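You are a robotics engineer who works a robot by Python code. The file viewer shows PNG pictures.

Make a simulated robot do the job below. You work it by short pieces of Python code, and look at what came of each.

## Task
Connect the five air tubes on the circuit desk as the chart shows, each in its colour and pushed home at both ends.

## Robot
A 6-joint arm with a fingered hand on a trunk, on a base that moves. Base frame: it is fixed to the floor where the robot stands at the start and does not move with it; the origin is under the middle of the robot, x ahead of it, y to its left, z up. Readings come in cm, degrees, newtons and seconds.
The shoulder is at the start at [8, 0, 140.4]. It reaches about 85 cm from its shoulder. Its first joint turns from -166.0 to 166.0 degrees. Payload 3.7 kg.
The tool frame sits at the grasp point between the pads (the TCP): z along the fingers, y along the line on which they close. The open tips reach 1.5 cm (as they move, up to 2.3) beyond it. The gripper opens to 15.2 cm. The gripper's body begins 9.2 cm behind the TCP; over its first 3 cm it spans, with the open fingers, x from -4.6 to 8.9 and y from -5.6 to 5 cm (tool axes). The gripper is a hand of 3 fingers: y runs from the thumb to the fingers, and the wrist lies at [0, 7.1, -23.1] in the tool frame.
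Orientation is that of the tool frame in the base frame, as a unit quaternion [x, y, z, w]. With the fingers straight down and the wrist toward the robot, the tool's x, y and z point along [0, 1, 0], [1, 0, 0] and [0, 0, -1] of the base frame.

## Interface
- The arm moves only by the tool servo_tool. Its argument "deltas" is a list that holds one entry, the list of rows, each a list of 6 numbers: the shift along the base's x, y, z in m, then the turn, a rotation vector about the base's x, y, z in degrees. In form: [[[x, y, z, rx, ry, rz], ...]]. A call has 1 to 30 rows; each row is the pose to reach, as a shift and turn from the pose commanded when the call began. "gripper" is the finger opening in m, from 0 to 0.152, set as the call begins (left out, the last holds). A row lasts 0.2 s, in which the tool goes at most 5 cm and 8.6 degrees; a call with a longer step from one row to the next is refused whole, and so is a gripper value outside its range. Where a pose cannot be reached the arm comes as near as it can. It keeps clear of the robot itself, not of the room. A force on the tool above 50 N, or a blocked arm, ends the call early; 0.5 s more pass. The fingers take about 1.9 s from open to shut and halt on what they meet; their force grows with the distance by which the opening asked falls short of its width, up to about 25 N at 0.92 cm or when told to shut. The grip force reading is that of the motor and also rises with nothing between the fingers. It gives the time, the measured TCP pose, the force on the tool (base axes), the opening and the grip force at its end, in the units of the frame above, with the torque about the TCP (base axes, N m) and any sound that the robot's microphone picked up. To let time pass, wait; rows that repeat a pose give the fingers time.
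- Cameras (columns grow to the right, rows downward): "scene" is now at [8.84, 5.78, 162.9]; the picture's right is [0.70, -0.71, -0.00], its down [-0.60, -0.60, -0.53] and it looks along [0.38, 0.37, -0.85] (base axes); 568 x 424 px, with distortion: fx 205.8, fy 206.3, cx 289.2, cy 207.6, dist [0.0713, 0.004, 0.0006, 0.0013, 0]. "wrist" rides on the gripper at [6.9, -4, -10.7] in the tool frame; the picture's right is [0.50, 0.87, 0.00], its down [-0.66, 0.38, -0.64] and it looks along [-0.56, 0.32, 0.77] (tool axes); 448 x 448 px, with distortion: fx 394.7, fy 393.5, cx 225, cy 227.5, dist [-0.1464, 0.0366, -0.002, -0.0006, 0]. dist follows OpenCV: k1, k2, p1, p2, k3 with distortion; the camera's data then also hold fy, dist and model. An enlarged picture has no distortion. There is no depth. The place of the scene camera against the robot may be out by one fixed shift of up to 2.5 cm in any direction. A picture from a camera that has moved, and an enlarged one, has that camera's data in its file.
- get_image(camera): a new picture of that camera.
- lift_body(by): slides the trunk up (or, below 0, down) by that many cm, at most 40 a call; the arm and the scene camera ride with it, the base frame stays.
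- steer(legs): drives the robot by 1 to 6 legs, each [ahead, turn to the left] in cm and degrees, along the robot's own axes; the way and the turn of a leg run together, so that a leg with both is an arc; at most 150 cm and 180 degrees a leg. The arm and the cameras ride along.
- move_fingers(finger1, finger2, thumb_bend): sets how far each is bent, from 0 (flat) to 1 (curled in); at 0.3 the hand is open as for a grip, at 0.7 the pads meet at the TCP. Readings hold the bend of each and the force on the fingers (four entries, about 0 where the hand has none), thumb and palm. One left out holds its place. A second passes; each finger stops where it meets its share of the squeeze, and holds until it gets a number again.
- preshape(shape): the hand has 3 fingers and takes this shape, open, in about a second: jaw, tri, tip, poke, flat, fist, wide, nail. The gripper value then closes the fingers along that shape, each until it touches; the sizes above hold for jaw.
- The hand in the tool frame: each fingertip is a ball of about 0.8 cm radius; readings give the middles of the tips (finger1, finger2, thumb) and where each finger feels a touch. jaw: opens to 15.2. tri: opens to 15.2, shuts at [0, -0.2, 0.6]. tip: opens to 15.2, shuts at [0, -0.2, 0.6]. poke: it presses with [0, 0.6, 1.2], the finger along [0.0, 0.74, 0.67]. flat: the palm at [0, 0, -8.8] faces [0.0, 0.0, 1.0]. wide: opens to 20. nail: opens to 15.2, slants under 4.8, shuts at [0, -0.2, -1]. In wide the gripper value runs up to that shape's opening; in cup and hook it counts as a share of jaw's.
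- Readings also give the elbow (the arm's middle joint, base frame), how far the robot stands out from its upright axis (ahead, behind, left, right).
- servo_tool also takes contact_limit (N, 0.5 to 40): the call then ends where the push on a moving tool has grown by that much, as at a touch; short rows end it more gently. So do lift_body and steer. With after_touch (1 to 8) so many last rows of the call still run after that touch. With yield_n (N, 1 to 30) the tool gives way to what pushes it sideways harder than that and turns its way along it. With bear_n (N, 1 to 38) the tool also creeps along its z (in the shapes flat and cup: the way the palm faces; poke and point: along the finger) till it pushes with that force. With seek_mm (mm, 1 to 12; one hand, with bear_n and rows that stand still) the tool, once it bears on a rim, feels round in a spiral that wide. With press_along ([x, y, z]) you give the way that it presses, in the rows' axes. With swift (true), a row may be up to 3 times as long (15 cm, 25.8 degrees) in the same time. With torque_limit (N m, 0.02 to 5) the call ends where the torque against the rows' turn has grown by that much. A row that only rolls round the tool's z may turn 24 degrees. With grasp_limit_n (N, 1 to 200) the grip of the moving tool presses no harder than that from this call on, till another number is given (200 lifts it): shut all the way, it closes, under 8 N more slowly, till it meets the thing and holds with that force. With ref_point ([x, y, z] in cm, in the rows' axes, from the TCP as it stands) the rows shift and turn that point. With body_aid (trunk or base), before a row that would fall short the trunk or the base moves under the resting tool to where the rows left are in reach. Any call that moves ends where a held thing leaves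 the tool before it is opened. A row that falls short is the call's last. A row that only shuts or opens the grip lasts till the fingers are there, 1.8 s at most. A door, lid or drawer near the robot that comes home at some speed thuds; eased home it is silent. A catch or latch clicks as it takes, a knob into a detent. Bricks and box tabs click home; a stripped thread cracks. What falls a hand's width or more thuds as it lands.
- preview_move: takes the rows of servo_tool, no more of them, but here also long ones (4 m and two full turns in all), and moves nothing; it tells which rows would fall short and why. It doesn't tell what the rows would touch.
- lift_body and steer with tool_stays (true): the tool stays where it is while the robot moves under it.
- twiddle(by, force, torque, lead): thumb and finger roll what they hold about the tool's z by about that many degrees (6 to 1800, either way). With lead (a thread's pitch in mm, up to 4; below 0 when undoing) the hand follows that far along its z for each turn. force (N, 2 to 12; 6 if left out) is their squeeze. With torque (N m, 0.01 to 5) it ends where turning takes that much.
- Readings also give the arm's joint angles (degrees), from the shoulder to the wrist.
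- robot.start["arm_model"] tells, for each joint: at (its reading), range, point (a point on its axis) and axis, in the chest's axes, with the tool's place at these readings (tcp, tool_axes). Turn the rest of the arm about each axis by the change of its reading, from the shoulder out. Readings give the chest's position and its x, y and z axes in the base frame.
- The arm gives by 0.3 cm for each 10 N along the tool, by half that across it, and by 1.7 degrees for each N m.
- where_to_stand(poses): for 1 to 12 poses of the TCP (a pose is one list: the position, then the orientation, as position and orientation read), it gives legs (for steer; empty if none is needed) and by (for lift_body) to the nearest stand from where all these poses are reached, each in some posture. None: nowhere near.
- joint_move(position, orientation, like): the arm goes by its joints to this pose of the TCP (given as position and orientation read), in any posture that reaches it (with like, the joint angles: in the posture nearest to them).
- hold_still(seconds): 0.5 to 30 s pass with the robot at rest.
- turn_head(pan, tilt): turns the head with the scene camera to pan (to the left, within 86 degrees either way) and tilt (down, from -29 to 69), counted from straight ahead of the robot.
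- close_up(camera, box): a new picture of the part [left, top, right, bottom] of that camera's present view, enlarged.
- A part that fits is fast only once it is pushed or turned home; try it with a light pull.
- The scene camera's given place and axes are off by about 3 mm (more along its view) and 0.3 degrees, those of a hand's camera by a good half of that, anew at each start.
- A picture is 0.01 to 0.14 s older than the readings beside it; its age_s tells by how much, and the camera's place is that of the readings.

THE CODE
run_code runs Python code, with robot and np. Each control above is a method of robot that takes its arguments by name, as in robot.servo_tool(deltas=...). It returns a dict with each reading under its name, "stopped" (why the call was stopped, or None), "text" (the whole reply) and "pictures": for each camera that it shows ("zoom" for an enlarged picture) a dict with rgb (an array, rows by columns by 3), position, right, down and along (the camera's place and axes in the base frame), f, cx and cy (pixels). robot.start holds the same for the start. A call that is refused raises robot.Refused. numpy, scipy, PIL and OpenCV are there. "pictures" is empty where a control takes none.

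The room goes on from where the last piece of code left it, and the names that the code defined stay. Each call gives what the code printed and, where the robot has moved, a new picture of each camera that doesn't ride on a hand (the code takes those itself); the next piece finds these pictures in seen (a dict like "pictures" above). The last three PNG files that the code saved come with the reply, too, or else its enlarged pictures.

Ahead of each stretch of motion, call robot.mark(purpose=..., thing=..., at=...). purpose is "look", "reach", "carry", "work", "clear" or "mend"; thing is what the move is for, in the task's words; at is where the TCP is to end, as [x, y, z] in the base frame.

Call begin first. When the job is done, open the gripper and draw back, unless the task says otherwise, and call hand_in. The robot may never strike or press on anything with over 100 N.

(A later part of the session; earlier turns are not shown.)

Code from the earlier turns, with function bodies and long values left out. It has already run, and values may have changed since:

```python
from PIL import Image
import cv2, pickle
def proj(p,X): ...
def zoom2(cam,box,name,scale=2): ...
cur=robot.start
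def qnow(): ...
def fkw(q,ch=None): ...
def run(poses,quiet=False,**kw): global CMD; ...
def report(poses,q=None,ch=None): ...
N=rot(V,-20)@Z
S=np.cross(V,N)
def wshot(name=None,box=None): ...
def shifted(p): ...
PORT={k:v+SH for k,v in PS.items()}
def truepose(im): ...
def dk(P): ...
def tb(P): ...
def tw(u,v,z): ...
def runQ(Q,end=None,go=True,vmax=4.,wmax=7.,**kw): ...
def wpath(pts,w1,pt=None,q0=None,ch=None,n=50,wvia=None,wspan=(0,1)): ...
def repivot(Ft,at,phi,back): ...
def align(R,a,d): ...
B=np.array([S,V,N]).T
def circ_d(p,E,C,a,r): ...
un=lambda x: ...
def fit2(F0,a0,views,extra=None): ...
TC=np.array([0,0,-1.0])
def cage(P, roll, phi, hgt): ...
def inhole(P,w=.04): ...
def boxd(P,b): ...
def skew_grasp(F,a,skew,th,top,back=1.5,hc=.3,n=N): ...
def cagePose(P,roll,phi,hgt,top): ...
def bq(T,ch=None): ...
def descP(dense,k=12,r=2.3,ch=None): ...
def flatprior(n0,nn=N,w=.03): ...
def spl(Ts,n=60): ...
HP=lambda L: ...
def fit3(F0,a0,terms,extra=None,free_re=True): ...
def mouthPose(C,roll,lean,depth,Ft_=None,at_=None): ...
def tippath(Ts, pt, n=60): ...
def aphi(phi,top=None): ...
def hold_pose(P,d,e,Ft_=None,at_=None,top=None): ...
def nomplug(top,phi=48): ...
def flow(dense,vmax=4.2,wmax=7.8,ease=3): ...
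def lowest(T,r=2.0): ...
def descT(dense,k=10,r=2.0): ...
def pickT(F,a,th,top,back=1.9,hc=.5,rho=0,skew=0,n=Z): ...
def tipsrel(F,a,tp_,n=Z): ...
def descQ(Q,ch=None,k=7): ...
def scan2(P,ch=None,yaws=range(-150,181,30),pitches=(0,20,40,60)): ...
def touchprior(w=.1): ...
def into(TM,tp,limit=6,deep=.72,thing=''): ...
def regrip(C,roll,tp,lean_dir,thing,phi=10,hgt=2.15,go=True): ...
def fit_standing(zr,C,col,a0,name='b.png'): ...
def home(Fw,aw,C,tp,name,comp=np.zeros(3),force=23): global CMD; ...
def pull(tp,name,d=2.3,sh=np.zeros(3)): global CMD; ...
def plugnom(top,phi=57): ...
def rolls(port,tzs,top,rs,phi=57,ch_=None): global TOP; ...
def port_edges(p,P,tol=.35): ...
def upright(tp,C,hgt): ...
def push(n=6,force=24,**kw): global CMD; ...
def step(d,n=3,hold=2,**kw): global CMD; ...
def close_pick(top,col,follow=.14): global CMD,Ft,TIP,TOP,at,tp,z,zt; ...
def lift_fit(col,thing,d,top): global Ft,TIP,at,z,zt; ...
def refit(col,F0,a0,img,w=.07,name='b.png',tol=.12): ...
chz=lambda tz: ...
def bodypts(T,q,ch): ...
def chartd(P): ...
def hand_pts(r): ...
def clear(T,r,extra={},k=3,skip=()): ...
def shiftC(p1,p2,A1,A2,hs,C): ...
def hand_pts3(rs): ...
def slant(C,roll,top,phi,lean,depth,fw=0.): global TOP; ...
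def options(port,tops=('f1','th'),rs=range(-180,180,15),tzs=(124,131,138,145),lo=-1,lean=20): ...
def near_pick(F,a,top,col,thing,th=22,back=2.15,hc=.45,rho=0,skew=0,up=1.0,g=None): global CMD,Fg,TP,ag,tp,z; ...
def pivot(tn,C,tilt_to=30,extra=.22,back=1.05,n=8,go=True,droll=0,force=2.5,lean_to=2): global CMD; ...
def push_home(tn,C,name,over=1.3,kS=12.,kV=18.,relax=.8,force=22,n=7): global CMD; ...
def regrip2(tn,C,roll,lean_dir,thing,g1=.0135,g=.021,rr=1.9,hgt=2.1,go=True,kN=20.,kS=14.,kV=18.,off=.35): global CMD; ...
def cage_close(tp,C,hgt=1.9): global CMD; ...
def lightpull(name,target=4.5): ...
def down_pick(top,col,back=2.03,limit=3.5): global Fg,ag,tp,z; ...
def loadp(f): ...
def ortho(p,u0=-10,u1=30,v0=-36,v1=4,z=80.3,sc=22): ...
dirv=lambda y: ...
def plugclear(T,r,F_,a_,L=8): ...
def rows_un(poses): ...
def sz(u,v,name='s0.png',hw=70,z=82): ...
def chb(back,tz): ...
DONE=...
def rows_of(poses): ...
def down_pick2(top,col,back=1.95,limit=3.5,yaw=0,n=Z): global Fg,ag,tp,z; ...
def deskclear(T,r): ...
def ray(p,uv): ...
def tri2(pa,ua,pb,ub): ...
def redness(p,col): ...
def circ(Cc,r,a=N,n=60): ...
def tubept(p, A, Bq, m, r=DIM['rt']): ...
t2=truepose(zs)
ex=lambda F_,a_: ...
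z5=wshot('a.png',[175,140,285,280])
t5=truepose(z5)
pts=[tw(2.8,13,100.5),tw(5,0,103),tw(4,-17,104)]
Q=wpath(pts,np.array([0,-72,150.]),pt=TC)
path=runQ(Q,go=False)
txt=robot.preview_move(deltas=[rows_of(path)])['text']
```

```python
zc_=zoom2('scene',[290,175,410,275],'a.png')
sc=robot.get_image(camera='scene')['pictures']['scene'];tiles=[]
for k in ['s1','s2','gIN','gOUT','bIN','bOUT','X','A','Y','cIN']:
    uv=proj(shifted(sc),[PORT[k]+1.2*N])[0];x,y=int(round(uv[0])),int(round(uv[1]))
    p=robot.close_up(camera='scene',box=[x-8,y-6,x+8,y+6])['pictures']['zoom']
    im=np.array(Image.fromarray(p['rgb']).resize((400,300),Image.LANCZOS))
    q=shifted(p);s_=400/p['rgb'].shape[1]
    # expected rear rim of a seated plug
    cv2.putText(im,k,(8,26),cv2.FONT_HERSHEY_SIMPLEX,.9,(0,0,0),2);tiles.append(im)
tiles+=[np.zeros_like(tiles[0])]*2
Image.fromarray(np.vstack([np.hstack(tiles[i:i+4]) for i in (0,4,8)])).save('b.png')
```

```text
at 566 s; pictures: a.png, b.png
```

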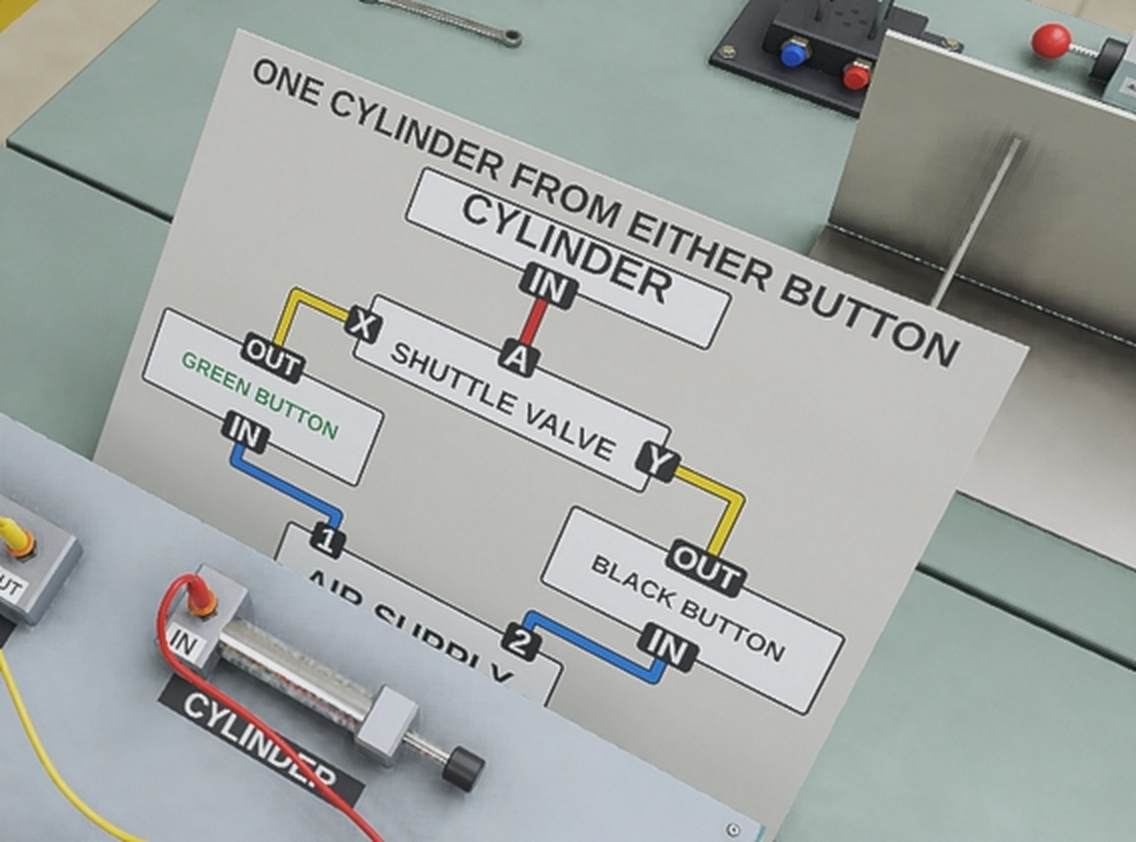

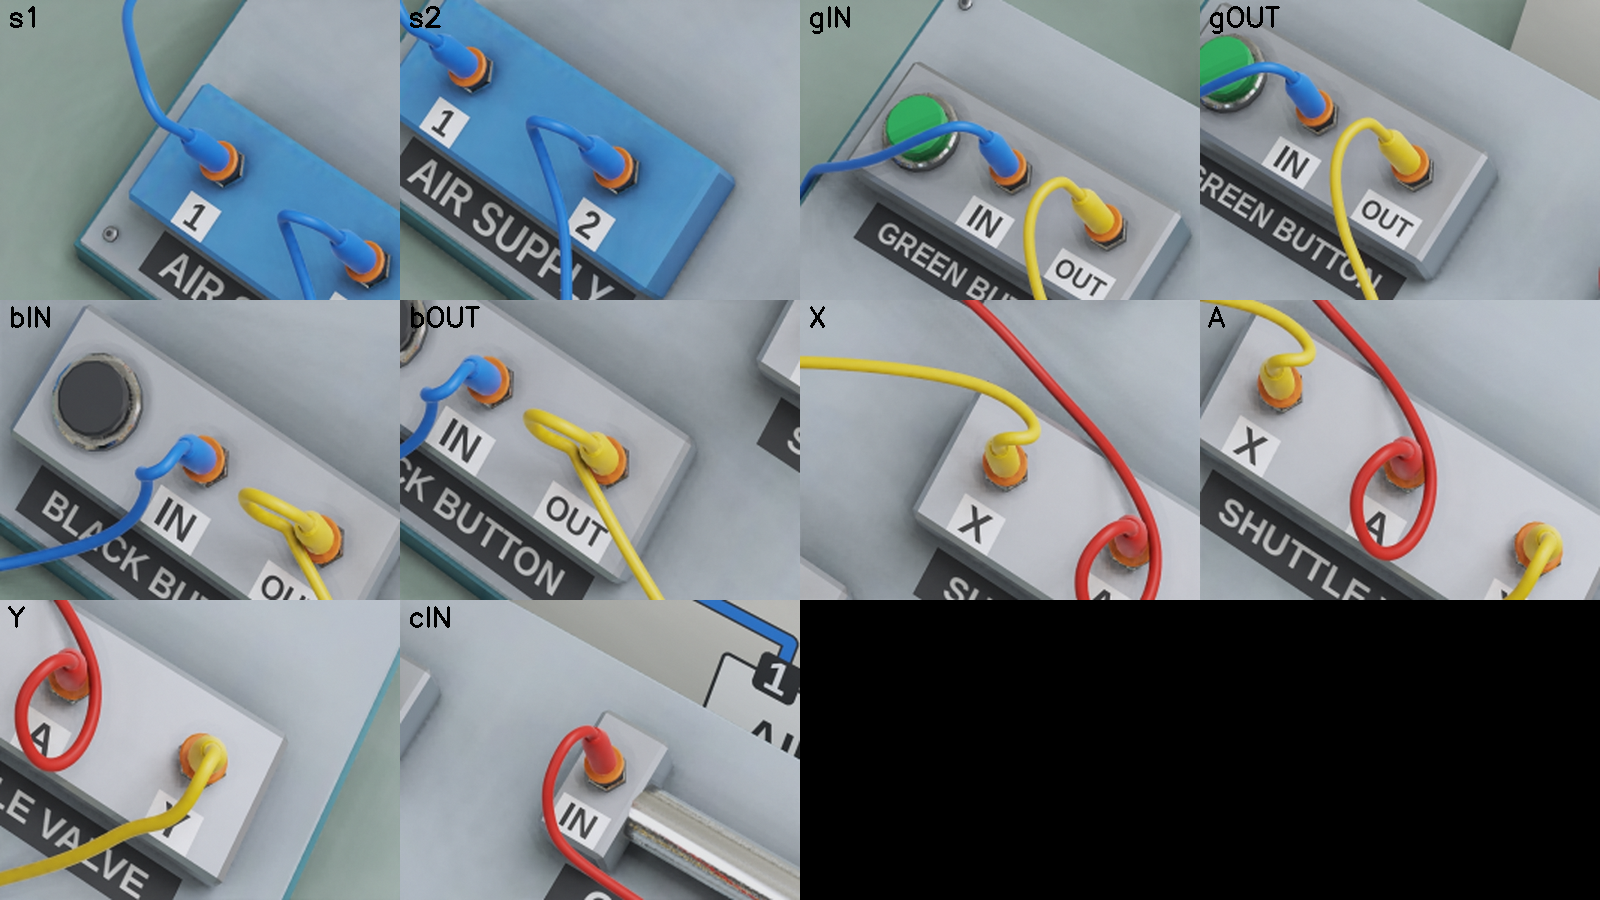

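Request:
hand_in()

```text
Handed in.
```

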